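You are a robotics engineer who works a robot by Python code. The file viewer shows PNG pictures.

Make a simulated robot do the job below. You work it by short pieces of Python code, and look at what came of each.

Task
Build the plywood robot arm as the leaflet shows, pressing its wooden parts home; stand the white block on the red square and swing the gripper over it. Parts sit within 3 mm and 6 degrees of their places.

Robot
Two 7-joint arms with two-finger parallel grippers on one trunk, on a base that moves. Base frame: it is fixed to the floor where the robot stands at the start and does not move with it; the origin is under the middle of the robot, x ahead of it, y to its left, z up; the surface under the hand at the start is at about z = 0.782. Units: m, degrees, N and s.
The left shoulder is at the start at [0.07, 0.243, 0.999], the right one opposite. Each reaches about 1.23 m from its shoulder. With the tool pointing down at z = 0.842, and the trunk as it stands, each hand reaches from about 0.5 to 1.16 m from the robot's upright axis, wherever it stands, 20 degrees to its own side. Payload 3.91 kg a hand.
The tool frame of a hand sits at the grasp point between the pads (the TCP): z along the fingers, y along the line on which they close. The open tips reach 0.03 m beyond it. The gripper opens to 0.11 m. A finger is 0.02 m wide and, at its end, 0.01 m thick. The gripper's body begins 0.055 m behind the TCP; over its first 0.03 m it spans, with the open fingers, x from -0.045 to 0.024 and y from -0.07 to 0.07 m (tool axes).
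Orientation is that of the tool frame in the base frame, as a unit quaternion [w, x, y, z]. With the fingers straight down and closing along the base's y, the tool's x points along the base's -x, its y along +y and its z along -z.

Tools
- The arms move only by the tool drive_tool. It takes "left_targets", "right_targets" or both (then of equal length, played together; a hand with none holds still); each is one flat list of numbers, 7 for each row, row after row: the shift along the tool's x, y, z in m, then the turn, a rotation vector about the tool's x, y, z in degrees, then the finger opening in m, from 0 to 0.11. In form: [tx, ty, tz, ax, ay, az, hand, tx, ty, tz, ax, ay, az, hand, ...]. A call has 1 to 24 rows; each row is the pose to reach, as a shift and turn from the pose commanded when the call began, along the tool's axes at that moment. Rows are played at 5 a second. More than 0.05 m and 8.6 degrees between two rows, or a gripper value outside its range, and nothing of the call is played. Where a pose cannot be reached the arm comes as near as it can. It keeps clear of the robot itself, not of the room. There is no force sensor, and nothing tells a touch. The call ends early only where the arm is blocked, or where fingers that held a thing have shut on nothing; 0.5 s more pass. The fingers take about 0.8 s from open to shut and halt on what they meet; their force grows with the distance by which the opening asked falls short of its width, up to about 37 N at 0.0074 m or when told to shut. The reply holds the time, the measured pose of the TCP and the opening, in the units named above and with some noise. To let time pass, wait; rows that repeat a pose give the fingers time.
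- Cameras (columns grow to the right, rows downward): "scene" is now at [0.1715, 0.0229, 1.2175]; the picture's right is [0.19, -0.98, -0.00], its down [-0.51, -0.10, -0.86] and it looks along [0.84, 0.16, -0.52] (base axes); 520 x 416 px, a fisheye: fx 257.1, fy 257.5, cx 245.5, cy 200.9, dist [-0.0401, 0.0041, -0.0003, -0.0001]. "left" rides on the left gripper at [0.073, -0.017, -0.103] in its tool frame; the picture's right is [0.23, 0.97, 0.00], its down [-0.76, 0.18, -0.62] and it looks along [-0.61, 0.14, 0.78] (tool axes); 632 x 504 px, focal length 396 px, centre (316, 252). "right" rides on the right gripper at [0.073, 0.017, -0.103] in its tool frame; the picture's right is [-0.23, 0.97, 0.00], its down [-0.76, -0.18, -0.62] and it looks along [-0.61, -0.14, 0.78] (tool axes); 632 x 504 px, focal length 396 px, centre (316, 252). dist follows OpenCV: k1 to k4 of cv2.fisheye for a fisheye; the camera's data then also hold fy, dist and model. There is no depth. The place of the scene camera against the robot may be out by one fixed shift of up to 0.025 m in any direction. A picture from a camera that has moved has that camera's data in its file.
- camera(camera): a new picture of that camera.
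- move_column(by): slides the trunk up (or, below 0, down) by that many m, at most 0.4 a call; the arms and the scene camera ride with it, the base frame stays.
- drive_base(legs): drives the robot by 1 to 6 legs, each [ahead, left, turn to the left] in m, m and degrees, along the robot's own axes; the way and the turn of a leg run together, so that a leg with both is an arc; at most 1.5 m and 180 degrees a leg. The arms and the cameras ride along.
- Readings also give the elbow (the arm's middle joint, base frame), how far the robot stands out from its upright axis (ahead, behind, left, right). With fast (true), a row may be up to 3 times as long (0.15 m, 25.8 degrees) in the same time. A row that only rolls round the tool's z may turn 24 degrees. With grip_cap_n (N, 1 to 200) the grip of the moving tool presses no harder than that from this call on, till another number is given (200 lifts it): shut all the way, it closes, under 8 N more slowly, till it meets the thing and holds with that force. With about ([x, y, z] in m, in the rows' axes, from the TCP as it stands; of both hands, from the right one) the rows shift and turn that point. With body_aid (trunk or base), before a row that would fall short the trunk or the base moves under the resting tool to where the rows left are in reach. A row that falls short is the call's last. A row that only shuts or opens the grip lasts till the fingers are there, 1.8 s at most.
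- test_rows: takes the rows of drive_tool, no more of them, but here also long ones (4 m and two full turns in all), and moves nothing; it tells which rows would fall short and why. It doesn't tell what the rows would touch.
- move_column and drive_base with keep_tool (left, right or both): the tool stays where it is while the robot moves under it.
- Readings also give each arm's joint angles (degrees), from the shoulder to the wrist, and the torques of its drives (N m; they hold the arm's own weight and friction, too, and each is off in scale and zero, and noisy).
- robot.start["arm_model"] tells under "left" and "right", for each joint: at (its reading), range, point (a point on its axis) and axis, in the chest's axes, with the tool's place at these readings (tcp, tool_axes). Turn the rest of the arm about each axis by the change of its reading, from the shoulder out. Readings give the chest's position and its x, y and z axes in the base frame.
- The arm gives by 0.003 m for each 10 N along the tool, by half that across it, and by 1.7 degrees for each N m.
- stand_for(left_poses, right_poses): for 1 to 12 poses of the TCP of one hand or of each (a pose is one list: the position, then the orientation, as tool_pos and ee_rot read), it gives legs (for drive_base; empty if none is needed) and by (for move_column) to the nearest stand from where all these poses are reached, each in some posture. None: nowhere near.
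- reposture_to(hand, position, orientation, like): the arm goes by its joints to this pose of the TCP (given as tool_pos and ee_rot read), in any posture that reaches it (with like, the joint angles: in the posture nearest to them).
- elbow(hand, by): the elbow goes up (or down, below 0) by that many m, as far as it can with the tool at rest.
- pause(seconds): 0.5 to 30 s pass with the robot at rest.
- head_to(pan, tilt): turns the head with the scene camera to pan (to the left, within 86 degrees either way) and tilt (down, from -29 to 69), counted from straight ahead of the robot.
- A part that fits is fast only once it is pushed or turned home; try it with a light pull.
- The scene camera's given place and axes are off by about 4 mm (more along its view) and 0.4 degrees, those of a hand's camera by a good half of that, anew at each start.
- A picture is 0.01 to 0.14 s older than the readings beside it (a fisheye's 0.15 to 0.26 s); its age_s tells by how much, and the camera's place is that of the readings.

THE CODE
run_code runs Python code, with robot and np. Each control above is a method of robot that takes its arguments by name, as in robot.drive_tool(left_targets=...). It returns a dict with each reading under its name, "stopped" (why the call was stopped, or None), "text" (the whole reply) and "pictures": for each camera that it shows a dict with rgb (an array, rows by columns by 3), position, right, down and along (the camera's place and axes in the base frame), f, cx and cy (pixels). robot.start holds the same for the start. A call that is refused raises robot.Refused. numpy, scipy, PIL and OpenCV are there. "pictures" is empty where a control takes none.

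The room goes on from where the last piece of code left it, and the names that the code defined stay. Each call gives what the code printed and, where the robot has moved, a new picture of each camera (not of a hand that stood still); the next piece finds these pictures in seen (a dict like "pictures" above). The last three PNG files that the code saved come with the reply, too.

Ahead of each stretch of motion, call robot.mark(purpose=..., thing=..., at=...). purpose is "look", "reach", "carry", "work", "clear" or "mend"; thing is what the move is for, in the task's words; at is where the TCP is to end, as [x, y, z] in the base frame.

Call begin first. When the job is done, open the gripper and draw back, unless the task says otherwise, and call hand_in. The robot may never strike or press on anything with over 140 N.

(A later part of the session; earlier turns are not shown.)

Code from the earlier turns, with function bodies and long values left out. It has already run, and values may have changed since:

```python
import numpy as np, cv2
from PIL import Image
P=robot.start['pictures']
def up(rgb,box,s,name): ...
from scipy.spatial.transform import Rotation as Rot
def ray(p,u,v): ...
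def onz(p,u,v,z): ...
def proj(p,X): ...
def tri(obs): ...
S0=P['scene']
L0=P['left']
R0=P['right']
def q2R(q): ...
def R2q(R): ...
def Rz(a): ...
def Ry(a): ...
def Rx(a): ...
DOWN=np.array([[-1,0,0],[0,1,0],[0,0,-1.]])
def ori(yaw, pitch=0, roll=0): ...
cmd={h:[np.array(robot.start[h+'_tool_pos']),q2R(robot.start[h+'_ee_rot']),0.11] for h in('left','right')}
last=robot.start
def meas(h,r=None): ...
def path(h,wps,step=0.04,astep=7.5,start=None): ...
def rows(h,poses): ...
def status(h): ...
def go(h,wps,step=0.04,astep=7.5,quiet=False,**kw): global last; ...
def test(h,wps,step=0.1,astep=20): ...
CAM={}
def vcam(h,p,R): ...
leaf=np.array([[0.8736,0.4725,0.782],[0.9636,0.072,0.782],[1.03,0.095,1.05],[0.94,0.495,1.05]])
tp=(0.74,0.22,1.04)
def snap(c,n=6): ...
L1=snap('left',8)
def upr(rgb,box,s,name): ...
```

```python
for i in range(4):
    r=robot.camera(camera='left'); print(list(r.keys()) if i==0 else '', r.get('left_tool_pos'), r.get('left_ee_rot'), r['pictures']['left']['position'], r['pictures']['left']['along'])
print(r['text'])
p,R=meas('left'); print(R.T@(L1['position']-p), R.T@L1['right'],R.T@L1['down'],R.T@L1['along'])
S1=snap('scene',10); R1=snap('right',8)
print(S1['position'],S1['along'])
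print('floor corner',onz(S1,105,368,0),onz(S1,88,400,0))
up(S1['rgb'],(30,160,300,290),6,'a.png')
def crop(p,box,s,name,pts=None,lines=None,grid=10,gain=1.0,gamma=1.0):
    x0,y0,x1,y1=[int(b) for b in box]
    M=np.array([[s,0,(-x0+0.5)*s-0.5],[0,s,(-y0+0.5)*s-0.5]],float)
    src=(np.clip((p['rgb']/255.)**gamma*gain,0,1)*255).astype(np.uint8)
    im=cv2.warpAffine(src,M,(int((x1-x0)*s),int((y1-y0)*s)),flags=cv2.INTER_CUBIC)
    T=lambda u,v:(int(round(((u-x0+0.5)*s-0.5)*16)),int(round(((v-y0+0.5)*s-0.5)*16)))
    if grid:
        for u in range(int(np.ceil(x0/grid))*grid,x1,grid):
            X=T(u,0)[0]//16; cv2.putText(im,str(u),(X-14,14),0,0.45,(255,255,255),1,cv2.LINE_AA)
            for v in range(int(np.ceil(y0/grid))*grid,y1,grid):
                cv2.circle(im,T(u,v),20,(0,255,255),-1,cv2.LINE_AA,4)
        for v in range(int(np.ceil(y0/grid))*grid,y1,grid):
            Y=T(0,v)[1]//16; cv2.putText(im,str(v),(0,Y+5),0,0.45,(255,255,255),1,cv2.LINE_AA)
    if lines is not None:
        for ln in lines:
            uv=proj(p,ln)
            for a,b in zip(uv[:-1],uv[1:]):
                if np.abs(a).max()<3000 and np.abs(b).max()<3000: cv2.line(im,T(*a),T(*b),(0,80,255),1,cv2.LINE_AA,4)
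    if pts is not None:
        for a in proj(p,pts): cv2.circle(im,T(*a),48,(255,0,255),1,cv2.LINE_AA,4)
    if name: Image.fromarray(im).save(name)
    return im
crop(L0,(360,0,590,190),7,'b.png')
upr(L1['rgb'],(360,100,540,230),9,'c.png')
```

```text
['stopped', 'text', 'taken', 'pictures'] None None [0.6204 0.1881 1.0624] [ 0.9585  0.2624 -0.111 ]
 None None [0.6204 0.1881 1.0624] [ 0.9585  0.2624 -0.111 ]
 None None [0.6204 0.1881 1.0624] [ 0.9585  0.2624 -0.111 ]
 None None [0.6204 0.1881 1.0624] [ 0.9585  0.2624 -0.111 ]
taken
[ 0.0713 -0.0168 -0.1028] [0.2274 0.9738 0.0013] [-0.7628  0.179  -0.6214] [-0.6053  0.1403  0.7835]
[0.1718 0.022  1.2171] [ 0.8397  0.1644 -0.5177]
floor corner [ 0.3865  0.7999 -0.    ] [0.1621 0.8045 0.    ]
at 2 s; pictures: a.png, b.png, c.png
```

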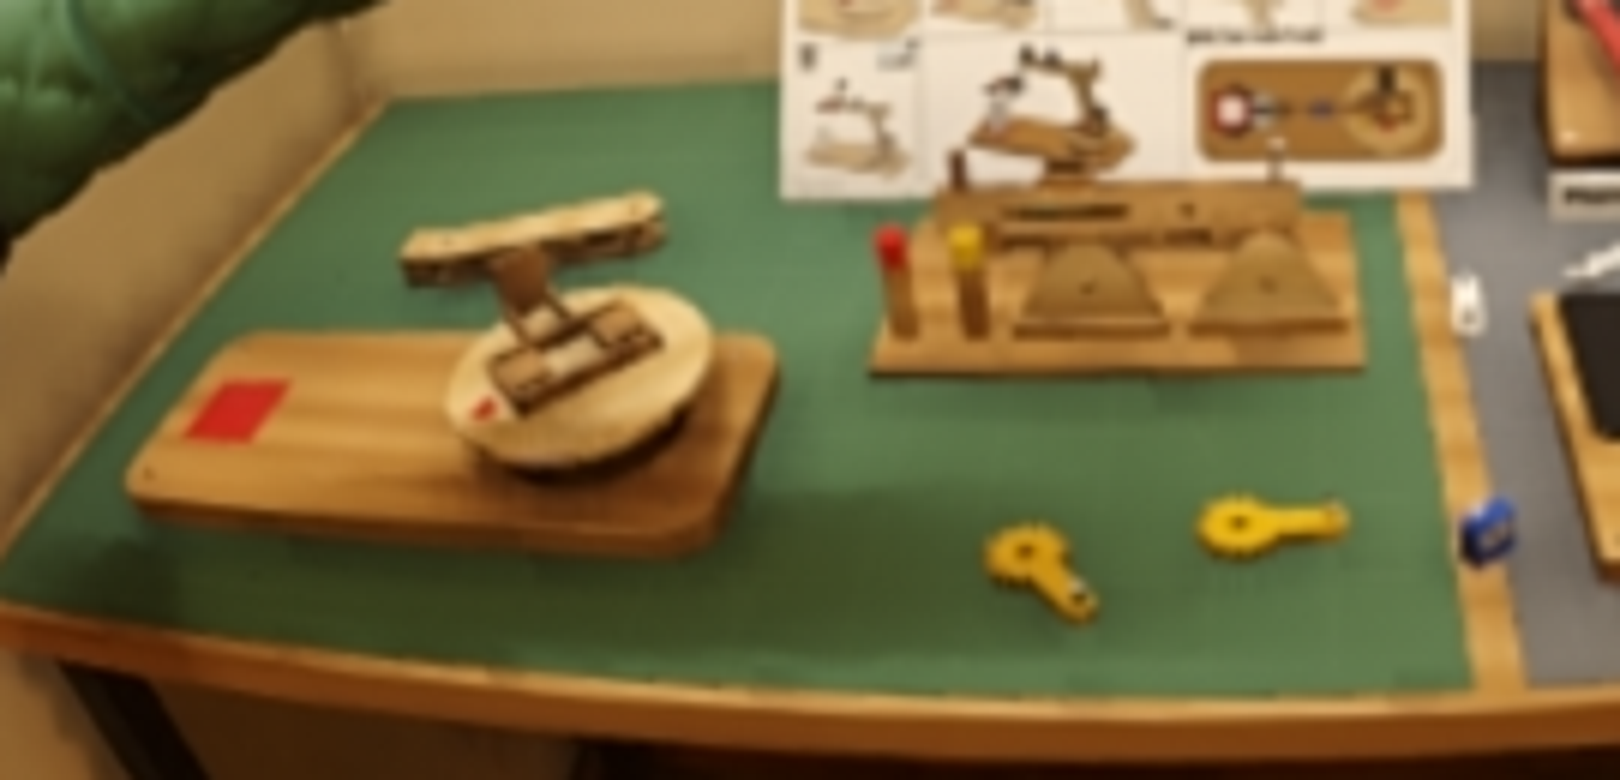

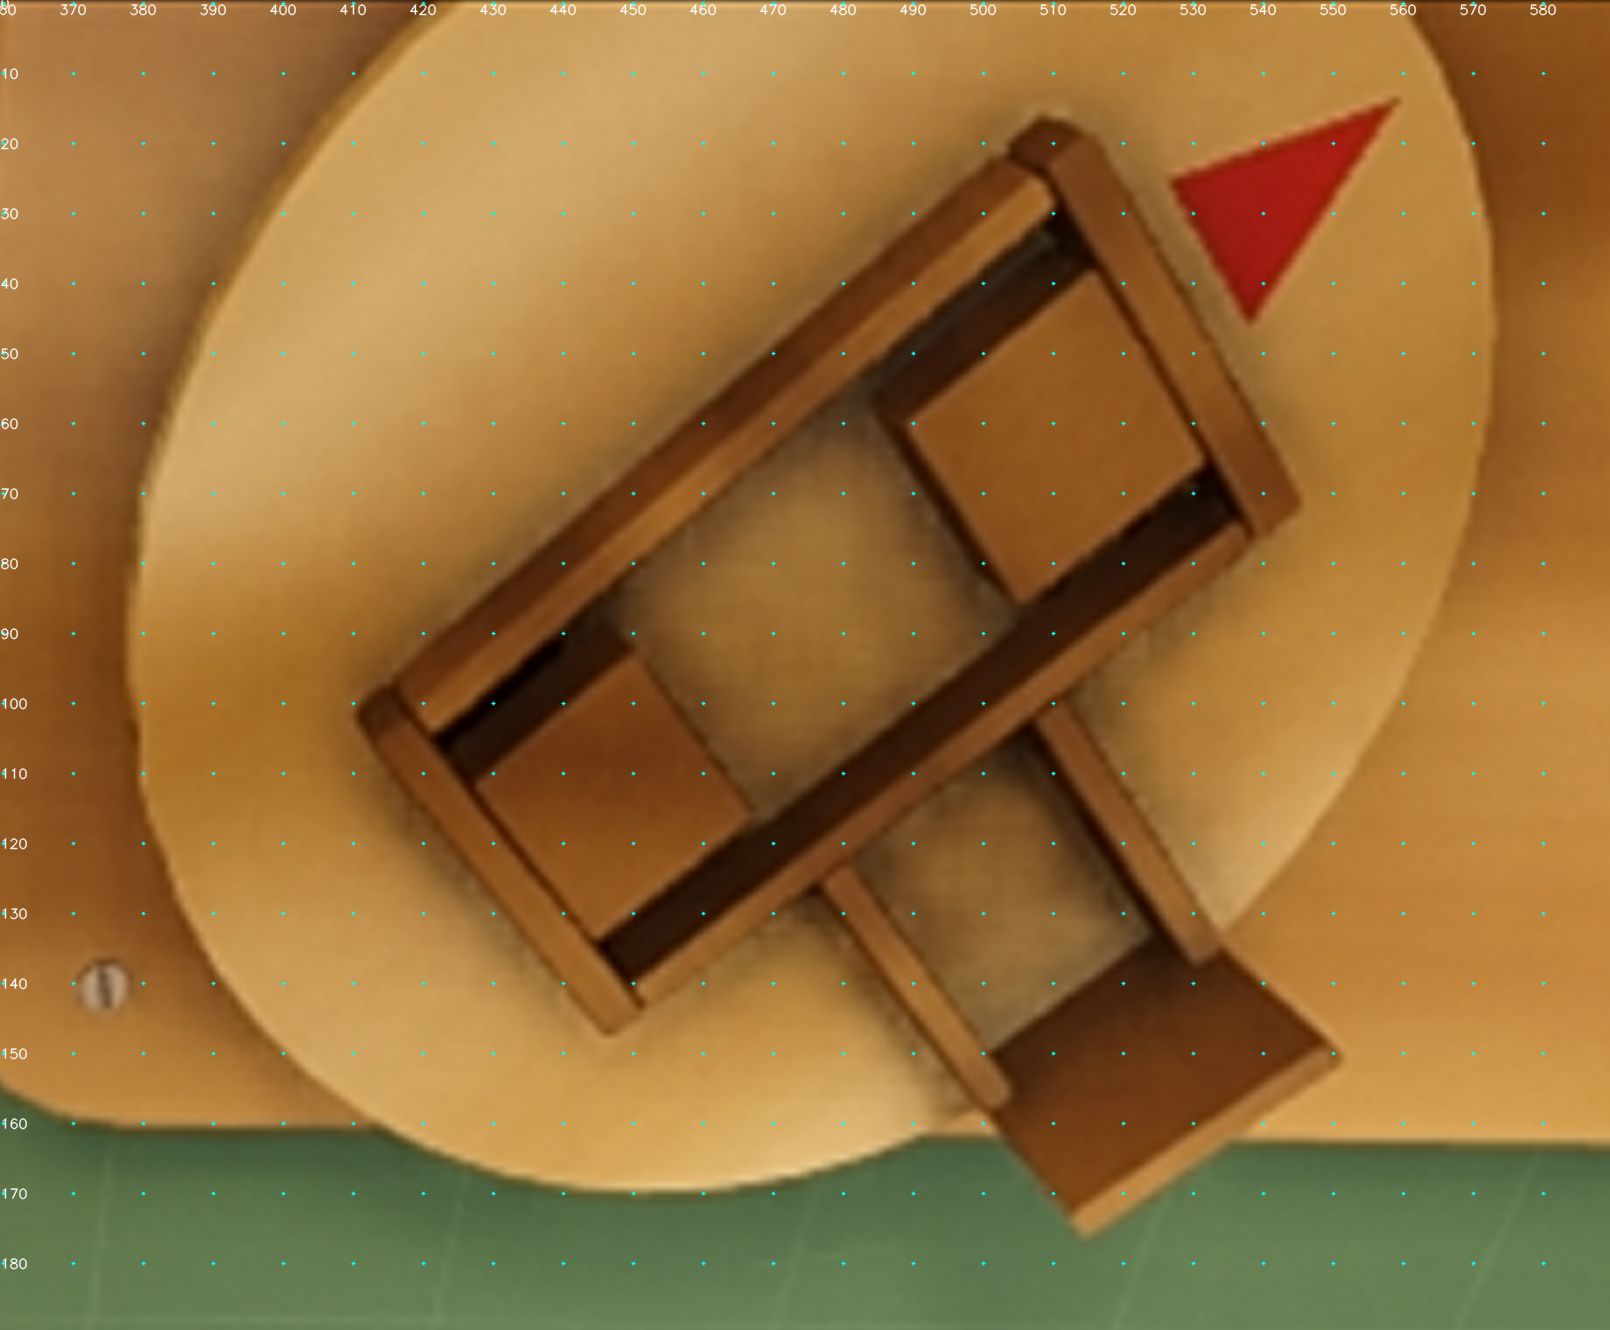

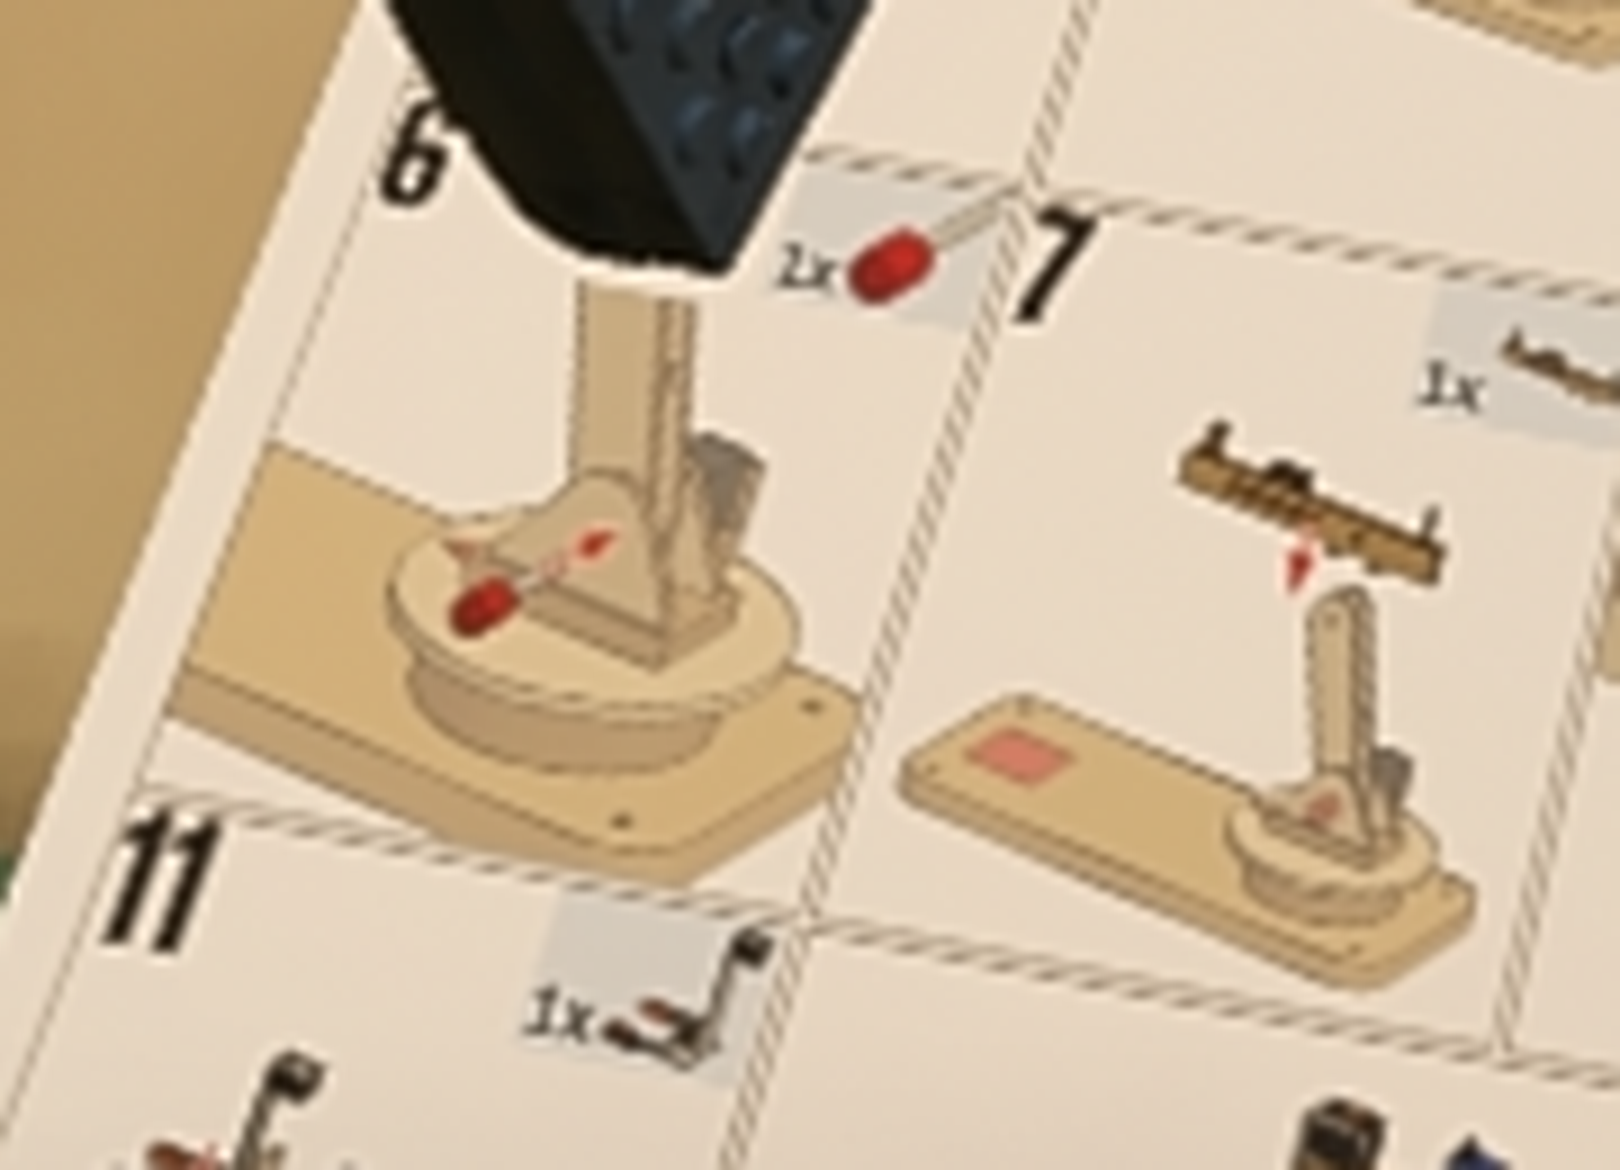

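```python
crop(S1,(0,0,260,416),3,'a.png',grid=20,gamma=0.7)
crop(S1,(0,240,160,416),7,'b.png',grid=20,gamma=0.6)
```

```text
at 2 s; pictures: a.png, b.png
```

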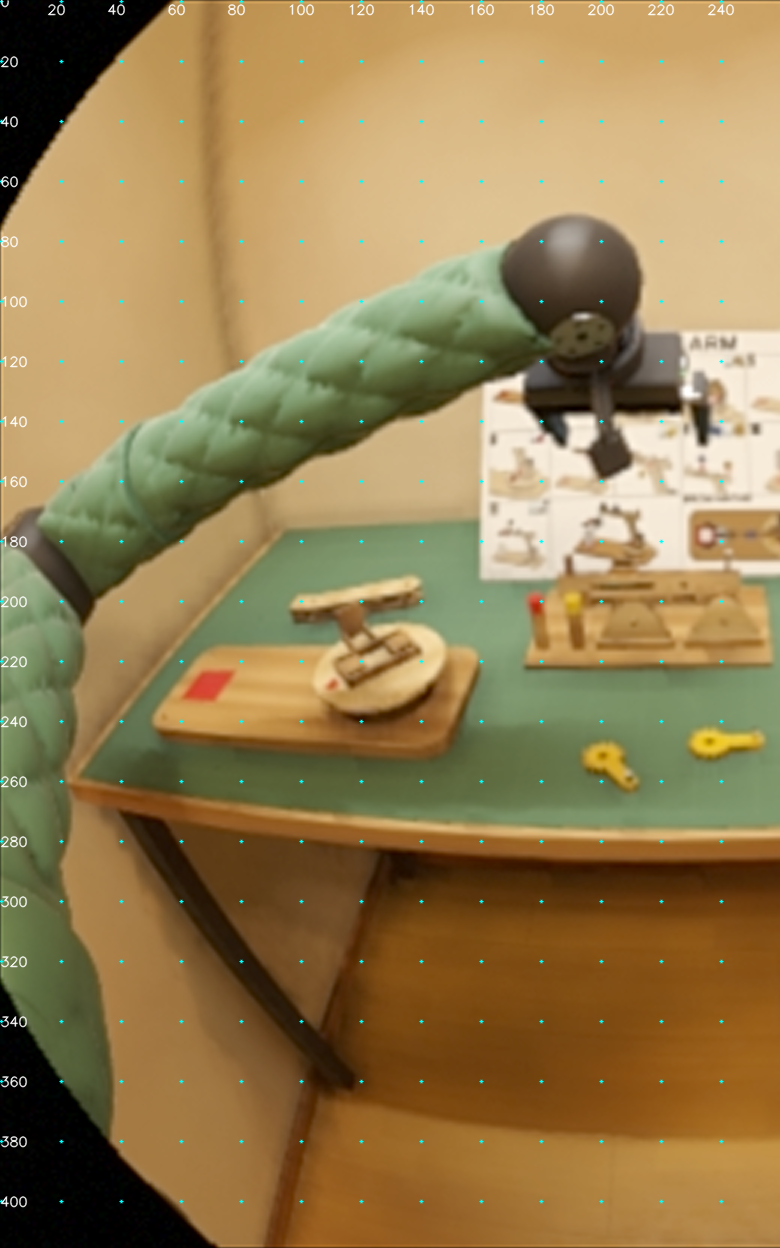

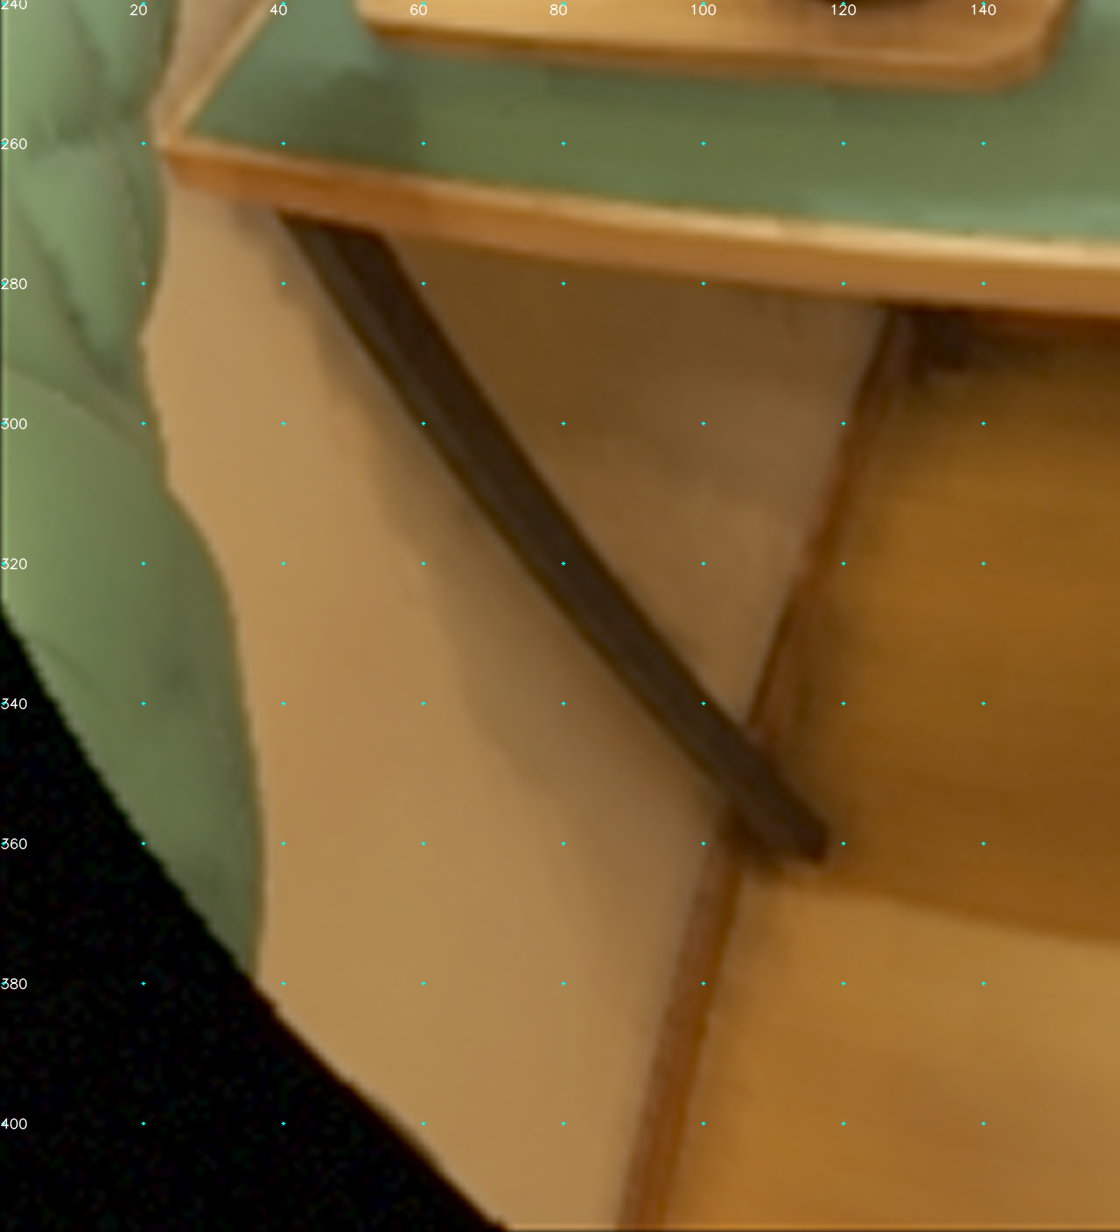

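```python
TY=12.8
def T(X):  # base -> table axes
    return np.array(X,float)@Rz(TY)
def B(X): return np.array(X,float)@Rz(TY).T
for uv in [(94.3,415),(100,386),(105.5,367),(117,325),(129,288)]:
    X=onz(S1,*uv,0);print(X,T(X))
for uv in [(22,260),(92,176),(280,278),(430,258)]:
    X=onz(S1,*uv,0.782);print('table',X,T(X))
print('elbow',T(robot.start['left_elbow']),T(last['left_elbow']))
print([T(onz(L0,u,v,0.802)) for u,v in [(380,160.5),(590,163),(630,163.5)]],[T(onz(L0,u,v,0.79)) for u,v in [(25,132.5),(298,135.5)]])
AM=robot.start['arm_model']
def fk(h,q,chest=None):
    m=AM[h]; R=np.eye(3); t=np.zeros(3); pts=[]
    for i in range(7):
        p=np.array(m['point'][i]); a=np.array(m['axis'][i]); a=a/np.linalg.norm(a)
        pts.append(R@p+t)
        Ri=Rot.from_rotvec(a*np.radians(q[i]-m['at'][i])).as_matrix()
        t=t+R@(p-Ri@p); R=R@Ri
    tcp=R@np.array(m['tcp'])+t; Rt=R@np.array(m['tool_axes']).T
    cp,cR=chest or (np.array(last['chest position']),np.array(last['chest axes']).T)
    return cp+cR@tcp,cR@Rt,[cp+cR@p for p in pts]
for h in('left','right'):
    p,R,pts=fk(h,last[h+'_joint angles']); print(p,last[h+'_tool_pos'],pts[3],last[h+'_elbow'],pts[5])
print(last['text'])
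```

```text
[0.1021 0.7356 0.    ] [0.2625 0.6947 0.    ]
[0.2742 0.7778 0.    ] [0.4397 0.6977 0.    ]
[0.3935 0.8    0.    ] [0.5609 0.693  0.    ]
[0.6703 0.866  0.    ] [0.8455 0.696  0.    ]
[0.9545 0.9327 0.    ] [1.1375 0.698  0.    ]
table [0.3974 0.7757 0.782 ] [0.5594 0.6684 0.782 ]
table [0.9624 0.91   0.782 ] [1.1401 0.6741 0.782 ]
table [0.5642 0.0201 0.782 ] [ 0.5546 -0.1054  0.782 ]
table [ 0.6687 -0.4169  0.782 ] [ 0.5597 -0.5547  0.782 ]
elbow [0.5176 0.592  1.012 ] [0.5577 0.5396 1.0349]
[array([0.8096, 0.2472, 0.802 ]), array([0.8109, 0.441 , 0.802 ]), array([0.8111, 0.4781, 0.802 ])] [array([ 0.7899, -0.0762,  0.79  ]), array([0.7912, 0.1718, 0.79  ])]
[0.7311 0.2189 1.0489] [0.7408, 0.2202, 1.042] [0.4245 0.6501 1.0352] [0.4243, 0.6498, 1.0349] [0.5947 0.2022 1.1803]
[ 0.6106 -0.1647  1.0458] [0.6199, -0.164, 1.0409] [ 0.4819 -0.5946  1.0136] [0.4807, -0.595, 1.0164] [ 0.6092 -0.1646  1.2357]
t: 2.5
left_tool_pos: [0.7408, 0.2202, 1.042]
left_ee_rot: [0.389, -0.058, 0.919, 0.024]
left_grip_width: 0.1099
left_joint angles: [94.2, 52.6, -72.3, 123.7, 58.6, -94.2, 72.2]
left_joint torques: [36.79, -0.59, 16.42, -2.77, -0.35, -0.08, 0.01]
left_elbow: [0.4243, 0.6498, 1.0349]
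right_tool_pos: [0.6199, -0.164, 1.0409]
right_ee_rot: [0.0, 0.0, 1.0, -0.001]
right_grip_width: 0.1101
right_joint angles: [89.8, 43.9, -60.8, 118.7, -75.7, 115.3, -102.1]
right_joint torques: [42.15, -1.23, 15.23, -2.82, -0.05, 0.08, 0.33]
right_elbow: [0.4807, -0.595, 1.0164]
left joints allow a turn about the tool's z of: [250.0, -120.0]
trunk travel left (down, up): [-0.444, 0.496]
robot x, y, heading: [0.0008, 0.0003, 0.1]
stands out: [0.776, 0.27, 0.739, 0.687]
chest position: [0.0086, 0.0006, 0.9967]
chest axes: [[1.0, -0.0001, -0.0091], [0.0001, 1.0, -0.0004], [0.0091, 0.0004, 1.0]]
head pan, tilt: [11.0, 30.7]
at 2 s; pictures: none, as the robot has not moved
```

```python
def fkJ(h,q,chest):
    m=AM[h]; R=np.eye(3); t=np.zeros(3); pts=[];ax=[]
    for i in range(7):
        p=np.array(m['point'][i]); a=np.array(m['axis'][i]); a=a/np.linalg.norm(a)
        pts.append(R@p+t); ax.append(R@a)
        Ri=cv2.Rodrigues(a*np.radians(q[i]-m['at'][i]))[0]
        t=t+R@(p-Ri@p); R=R@Ri
    cp,cR=chest
    tcp=cp+cR@(R@np.array(m['tcp'])+t); Rt=cR@R@np.array(m['tool_axes']).T
    pts=[cp+cR@p for p in pts]; ax=[cR@a for a in ax]
    J=np.array([np.r_[np.cross(a,tcp-p),a] for a,p in zip(ax,pts)]).T
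    return tcp,Rt,pts,J
def chest_now(): return (np.array(last['chest position']),np.array(last['chest axes']).T)
def ik(h,q,p,R,chest,it=30):
    q=np.array(q,float); rg=np.array(AM[h]['range'])
    for _ in range(it):
        t,Rt,pts,J=fkJ(h,q,chest)
        e=np.r_[p-t,Rot.from_matrix(R@Rt.T).as_rotvec()]
        if np.linalg.norm(e)<2e-4: break
        free=np.ones(7,bool)
        for k in range(3):
            Jf=J*free; dq=np.degrees(Jf.T@np.linalg.solve(Jf@Jf.T+1e-4*np.eye(6),e))
            bad=((q<=rg[:,0]+1e-6)&(dq<0))|((q>=rg[:,1]-1e-6)&(dq>0))
            if not (bad&free).any(): break
            free&=~bad
        q=np.clip(q+dq*min(1,20/max(1e-9,np.abs(dq).max())),rg[:,0],rg[:,1])
    return q,np.linalg.norm(e),pts
def sim(h,wps,q=None,chest=None,start=None,verbose=True):
    q=np.array(last[h+'_joint angles'] if q is None else q,float); chest=chest or chest_now(); st=start or cmd[h]
    for w in wps:
        ps=path(h,[w],0.04,8,start=st); me=0;my=-9;mz=9
        for p,R,g in ps:
            q,e,pts=ik(h,q,p,R,chest); me=max(me,e); my=max(my,T(pts[3])[1]); mz=min(mz,pts[3][2])
        st=ps[-1]
        if verbose: print('q',q.round(0),'err %.3f'%me,'elbowT',T(pts[3]).round(3),'max Ty %.3f min z %.3f'%(my,mz),'wristT',T(pts[5]).round(3))
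    return q,st
sim('left',[(tp,ori(7,46),None)],q=robot.start['left_joint angles'],start=[np.array(robot.start['left_tool_pos']),DOWN,0.11])
print(tri([(L0,541.5,28),(S1,110.3,227.8)]))
print(tri([(L0,279.5,198.5),(S1,178,199)]),tri([(L0,234.3,198),(S1,190.5,199)]))
for z in (0.83,0.84,0.85):
    c=np.array([T(onz(L0,u,v,z)) for u,v in [(412.5,106),(446.5,147.5),(545.5,71.5),(515,19)]]); print(z,c.mean(0),np.linalg.norm(c[1]-c[0]),np.linalg.norm(c[2]-c[1]),np.degrees(np.arctan2(*(c[2]+c[3]-c[0]-c[1])[1::-1])))
print('red',T(onz(S1,69,228,0.802)))
print('upper arm',[T(onz(L0,u,v,0.802)) for u,v in [(614.5,232.5),(603,255),(580.5,244),(445,270)]])
print('forearm',[T(onz(L0,u,v,0.825)) for u,v in [(280,263),(144,250)]])
print('gripper',T(onz(S1,331,183,0.785)),'servo',T(onz(R0,324,186,0.82)),'block',T(onz(R0,244,228,0.86)),'blue',T(onz(R0,568,62,0.805)),'wt',T(onz(R0,218,269,0.80)))
```

```text
q [ 88.  51. -66. 123.  56. -97.  70.] err 0.000 elbowT [0.567 0.53  1.   ] max Ty 0.583 min z 1.000 wristT [0.634 0.064 1.172]
(array([0.6042, 0.4962, 0.8169]), [array([ 1.2, -0.3]), array([0.3, 0. ])])
(array([0.7703, 0.3405, 0.8354]), [array([ 5.6, -3.8]), array([ 1.7, -1.1])]) (array([0.7776, 0.302 , 0.8364]), [array([ 5.9, -4.5]), array([ 1.7, -1.3])])
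0.83 [0.738  0.3092 0.83  ] 0.04733702564122141 0.08422322017328594 134.41777287052992
0.84 [0.7352 0.3052 0.84  ] 0.0458055786777397 0.08149843142617216 134.4177728705299
0.85 [0.7323 0.3013 0.85  ] 0.044274131714257876 0.07877364267905858 134.41777287052992
red [0.711  0.5273 0.802 ]
upper arm [array([0.8893, 0.5011, 0.802 ]), array([0.9196, 0.5029, 0.802 ]), array([0.9047, 0.4719, 0.802 ]), array([0.9425, 0.3347, 0.802 ])]
forearm [array([0.914 , 0.1517, 0.825 ]), array([0.8977, 0.0152, 0.825 ])]
gripper [ 1.0083 -0.3715  0.785 ] servo [ 0.6652 -0.335   0.82  ] block [ 0.6518 -0.4063  0.86  ] blue [ 0.6571 -0.1182  0.805 ] wt [ 0.7193 -0.4943  0.8   ]
at 2 s; pictures: none, as the robot has not moved
```

```python
LOG={'left':[], 'right':[]}
def logmount(r,pics=None):
    pics=pics or r.get('pictures',{})
    for h in('left','right'):
        if h in pics:
            p,R=meas(h,r); c=pics[h]
            LOG[h].append((np.array([c['right'],c['down'],c['along']])@(p-c['position']),np.array([c['right'],c['down'],c['along']])@R))
logmount(robot.start); logmount(last,{'left':L1,'right':R1})
robot.mark(purpose='reach',thing='plywood robot arm kit',at=[0.76,0.30,1.04])
r=robot.drive_base(legs=[[0.119,-0.219,22.8]]); last=r; print(r['text']); print(r['pictures'].keys())
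L2=snap('left');R2=snap('right');S2=snap('scene')
logmount(r,{'left':L2,'right':R2})
```

```text
t: 4.4
left_tool_pos: [0.7521, 0.311, 1.0433]
left_ee_rot: [0.376, -0.242, 0.889, 0.101]
left_grip_width: 0.1099
left_joint angles: [94.8, 52.8, -72.9, 123.9, 58.8, -94.0, 72.5]
left_joint torques: [35.58, -2.35, 15.72, -2.67, -0.48, 0.0, 0.03]
left_elbow: [0.2923, 0.5795, 1.0385]
right_tool_pos: [0.7943, -0.0892, 1.0423]
right_ee_rot: [0.0, -0.203, 0.979, -0.002]
right_grip_width: 0.1101
right_joint angles: [89.8, 43.9, -60.7, 118.9, -75.6, 115.3, -101.9]
right_joint torques: [40.3, -0.84, 14.18, -1.99, -0.15, -0.01, 0.27]
right_elbow: [0.8418, -0.5404, 1.0182]
trunk travel left (down, up): [-0.444, 0.496]
robot x, y, heading: [0.1604, -0.1824, 23.7]
stands out: [0.774, 0.27, 0.74, 0.686]
chest position: [0.1699, -0.1801, 0.9982]
chest axes: [[0.918, 0.3966, -0.0084], [-0.3966, 0.918, -0.0013], [0.0072, 0.0046, 1.0]]
head pan, tilt: [11.0, 30.7]
dict_keys([])
at 4 s; pictures: scene, right, left
```

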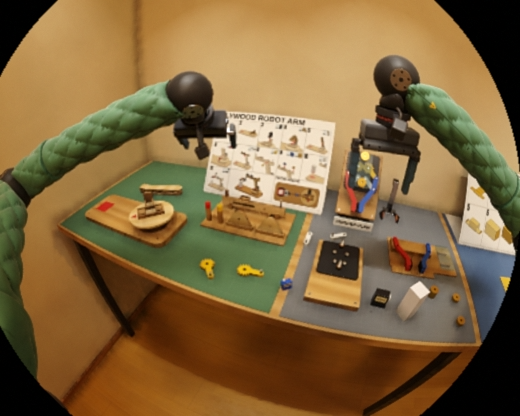

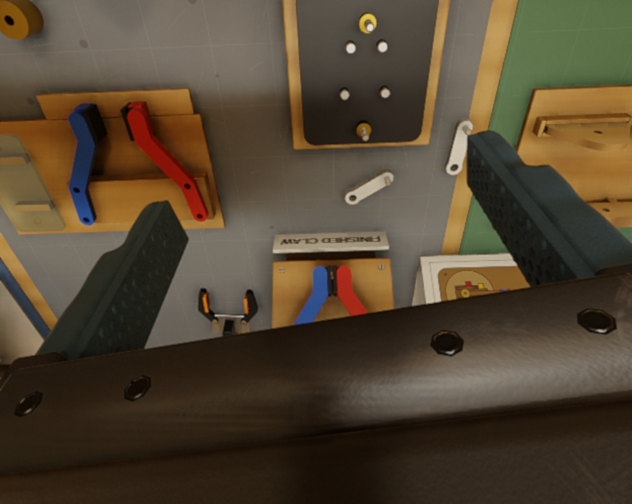

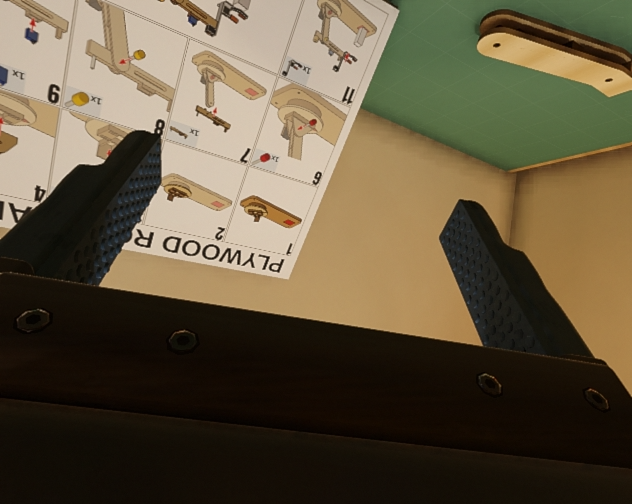

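```python
upr(L2['rgb'],(140,20,360,260),6,'a.png'); crop(L2,(460,0,632,110),9,'b.png',gamma=0.8); upr(L2['rgb'],(0,0,260,170),6,'c.png')
for h in LOG:
    print(h,[l[0] for l in LOG[h]]); print(np.mean([l[1] for l in LOG[h]],0))
```

```text
left [array([ 0.0011, -0.0055,  0.1289]), array([ 0.0003, -0.0065,  0.1261]), array([ 0.0017, -0.0063,  0.1265])]
[[ 0.2279  0.9737  0.0007]
 [-0.7614  0.1787 -0.6231]
 [-0.6068  0.1414  0.7821]]
right [array([-0.0003, -0.0045,  0.1272]), array([-0.0005, -0.0057,  0.126 ]), array([-0.0002, -0.004 ,  0.1268])]
[[-0.2277  0.9737 -0.0006]
 [-0.7621 -0.1786 -0.6224]
 [-0.6062 -0.1413  0.7827]]
at 4 s; pictures: a.png, b.png, c.png
```

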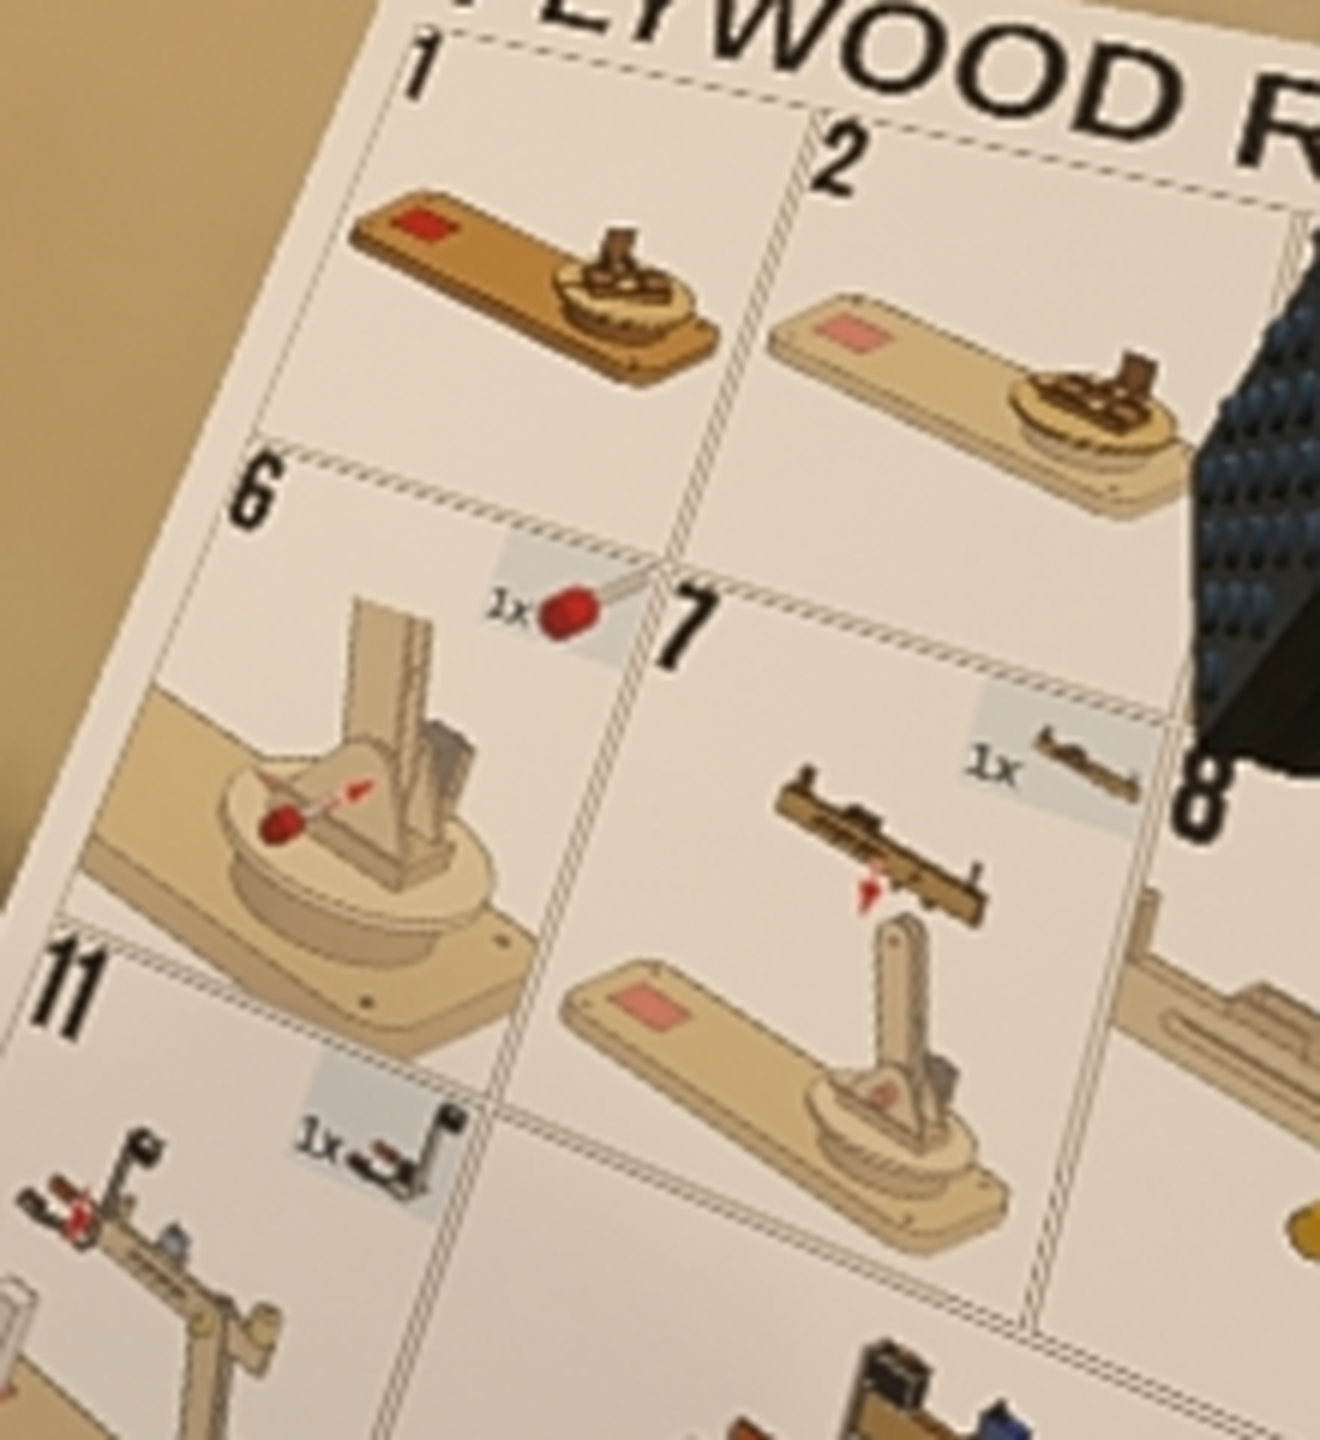

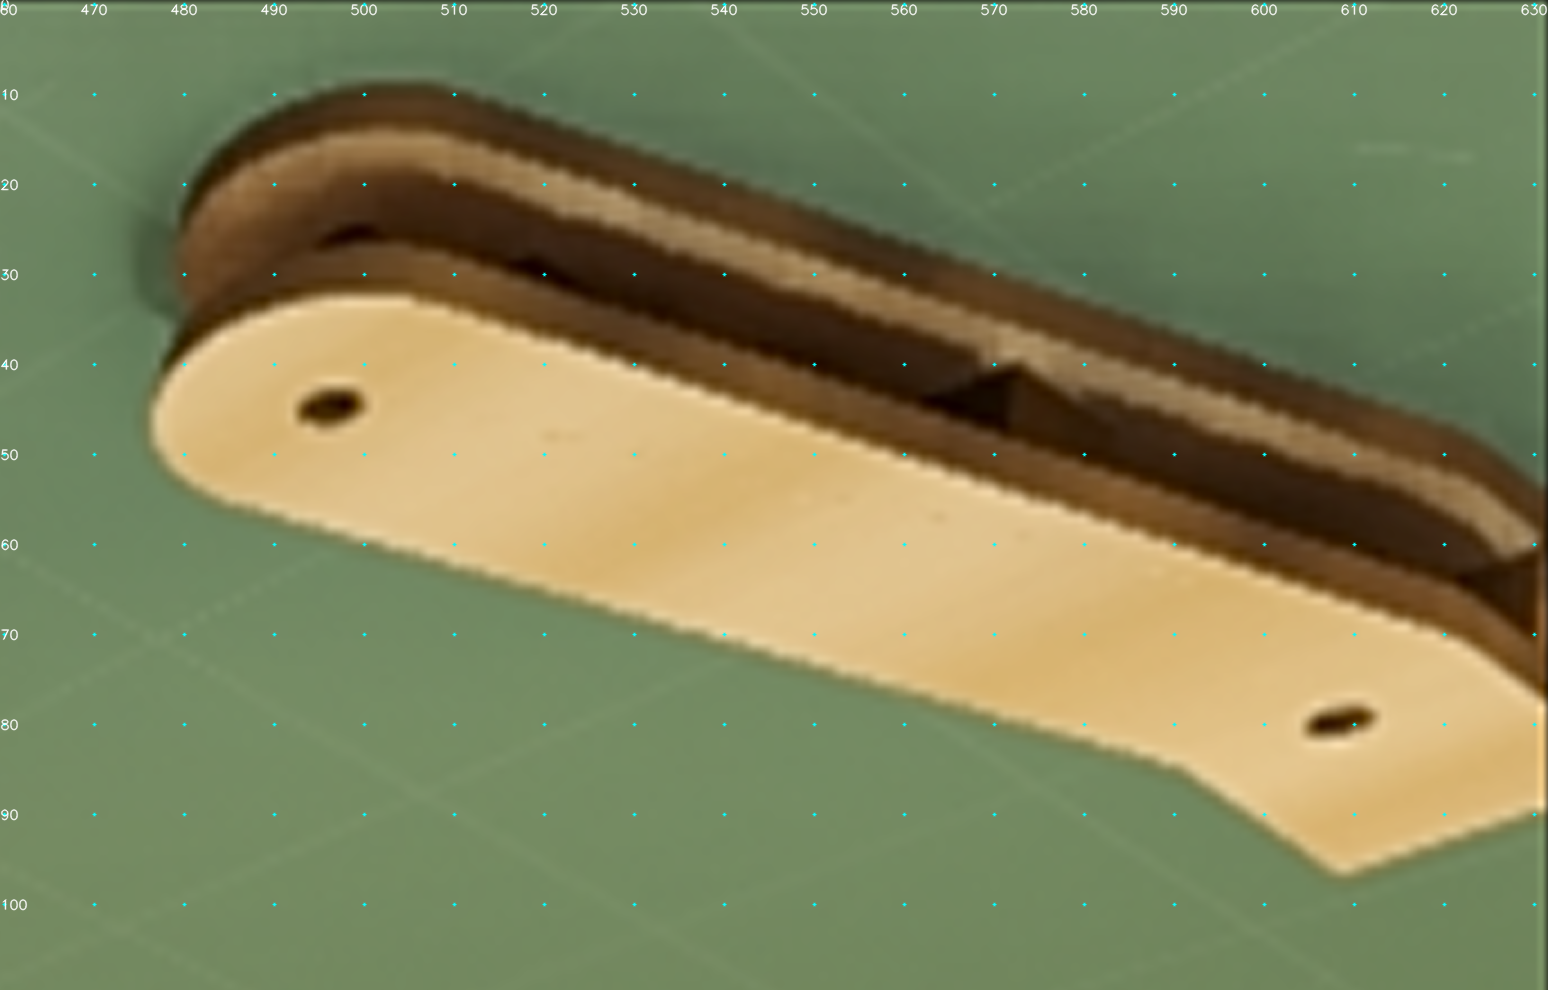

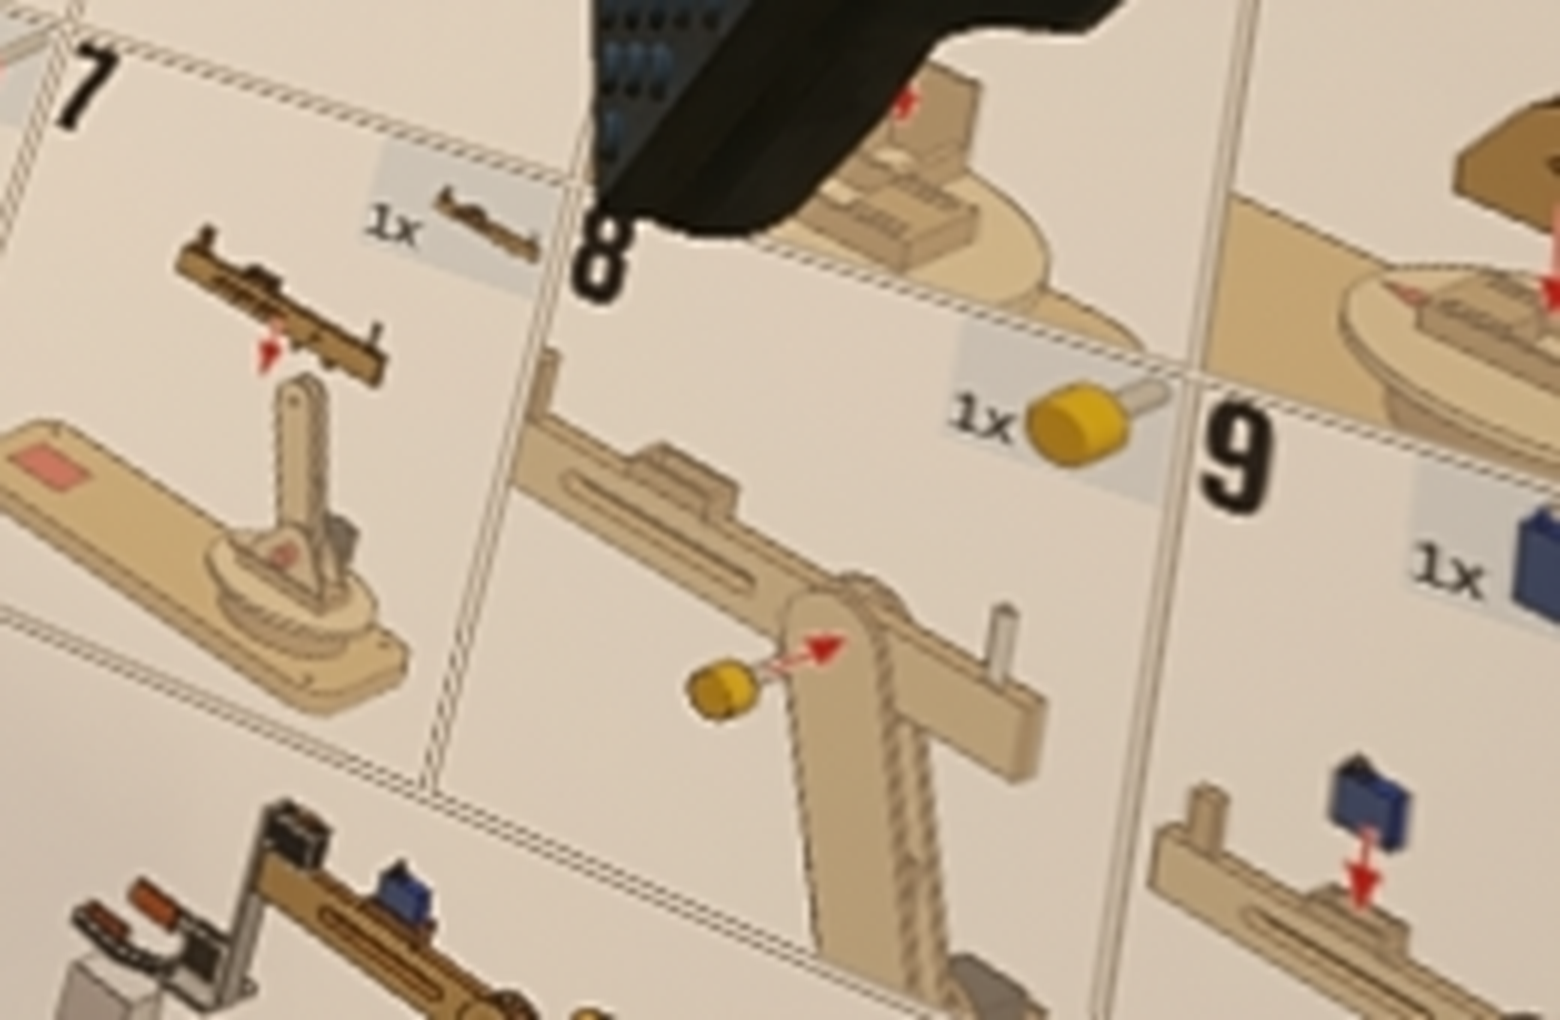

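```python
TY=12.5
def mount(h):
    s=1 if h=='left' else -1; a=np.radians(13.16); b=np.radians(38.5)
    u=np.array([np.cos(a),-s*np.sin(a),0]); ri=np.array([s*np.sin(a),np.cos(a),0]); z=np.array([0,0,1.])
    return 0.075*u-0.103*z, np.array([ri,-np.cos(b)*u-np.sin(b)*z,-np.sin(b)*u+np.cos(b)*z]).T
MNT={h:mount(h) for h in('left','right')}
CAL={'left':np.zeros(6),'right':np.zeros(6)}
def applycal(p,cal=None):
    h=p['hand']
    if h=='scene': return p
    c=CAL[h] if cal is None else cal
    Rc=p['tR']@MNT[h][1]@cv2.Rodrigues(np.array(c[3:6],float))[0]
    p['position']=p['tp']+p['tR']@(MNT[h][0]+c[:3]); p['right'],p['down'],p['along']=Rc.T
    return p
ALL=[]
def toT(p,h):
    p=dict(p); p['hand']=h
    for k in('position','right','down','along'): p[k]=T(p[k])
    if h!='scene':
        Rc=Rot.from_matrix(np.array([p['right'],p['down'],p['along']]).T).as_matrix()
        p['tR']=Rc@MNT[h][1].T; p['tp']=p['position']-p['tR']@MNT[h][0]; applycal(p)
    ALL.append(p); return p
L0,L1,L2=[toT(p,'left') for p in (L0,L1,L2)]; R0,R1,R2=[toT(p,'right') for p in (R0,R1,R2)]; S0,S1,S2=[toT(p,'scene') for p in (S0,S1,S2)]
snap0=snap
def snap(c,n=4): return toT(snap0(c,n),c)
def meas(h,r=None):
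    r=r or last
    return T(r[h+'_tool_pos']),Rz(TY).T@q2R(r[h+'_ee_rot'])
def actual(h):
    p=toT(robot.camera(camera=h)['pictures'][h],h); ALL.pop(); return p['tp'],p['tR']
def chest_now(): return (T(last['chest position']),Rz(TY).T@np.array(last['chest axes']).T)
def sim(h,wps,q=None,chest=None,start=None,verbose=True):
    q=np.array(last[h+'_joint angles'] if q is None else q,float); chest=chest or chest_now(); st=start or cmd[h]
    for w in wps:
        ps=path(h,[w],0.04,8,start=st); me=0
        for p,R,g in ps:
            q,e,pts=ik(h,q,p,R,chest); me=max(me,e)
        st=ps[-1]
        if verbose: print('q',q.round(0),'err %.3f'%me,'elbow',pts[3].round(3),'wrist',pts[5].round(3))
    return q,st
DL={'left':[],'right':[]}
def status(h):
    p,R=actual(h); pm,Rm=meas(h); DL[h].append(np.r_[R.T@(pm-p)*1000,np.degrees(Rot.from_matrix(R.T@Rm).as_rotvec())])
    print(h,'t',last['t'],'pos',p,'err mm',np.round((p-cmd[h][0])*1000,1),'rot err',np.round(np.degrees(Rot.from_matrix(R@cmd[h][1].T).as_rotvec()),2),'grip',last[h+'_grip_width'],'\n   q',last[h+'_joint angles'],'tq',last[h+'_joint torques'],'elbow',T(last[h+'_elbow']).round(2))
def resync(h):
    p,R=actual(h); cmd[h][0]=p; cmd[h][1]=R
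def mark(purpose,thing,at): robot.mark(purpose=purpose,thing=thing,at=[float(x) for x in B(at)])
mark('reach','turntable',(0.738,0.31,0.86))
last=robot.move_column(by=0.15,keep_tool='both'); print(last['stopped'],last['chest position'])
for h in cmd: resync(h); status(h)
go('left',[((0.755,0.23,1.01),ori(32,14),None)]); L3=snap('left')
go('left',[((0.736,0.313,0.96),ori(44.5),None)]); L4=snap('left')
Image.fromarray(L3['rgb']).save('a.png')
```

```text
None [0.1708, -0.1804, 1.147]
left t 7.2 pos [0.8037 0.1396 1.0427] err mm [0. 0. 0.] rot err [0. 0. 0.] grip 0.1099 
   q [84.5, 55.0, -79.4, 127.6, 45.9, -87.1, 78.0] tq [36.04, 2.12, 17.02, 0.46, -0.34, -0.19, 0.03] elbow [0.4  0.52 1.12]
right t 7.2 pos [ 0.7577 -0.2593  1.0404] err mm [0. 0. 0.] rot err [0. 0. 0.] grip 0.1101 
   q [78.9, 47.3, -66.0, 124.4, -87.7, 107.3, -104.1] tq [41.26, 2.66, 14.93, 0.03, 0.08, 0.29, 0.28] elbow [ 0.68 -0.74  1.09]
left t 8.8 pos [0.7526 0.2301 1.0089] err mm [-2.4  0.1 -1.1] rot err [ 0.14 -0.14 -0.04] grip 0.1099 
   q [83.7, 61.3, -76.1, 119.4, 77.1, -95.6, 77.2] tq [34.83, 3.15, 17.17, 0.81, -0.02, -0.28, 0.1] elbow [0.34 0.54 1.12]
left t 9.9 pos [0.7349 0.3144 0.9608] err mm [-1.1  1.4  0.8] rot err [-0.19  0.14  0.1 ] grip 0.1099 
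   q [79.8, 66.7, -76.5, 111.7, 87.6, -94.9, 78.3] tq [32.3, 5.83, 17.72, 1.11, 0.19, -0.17, 0.01] elbow [0.29 0.56 1.11]
at 10 s; pictures: scene, left, a.png
```

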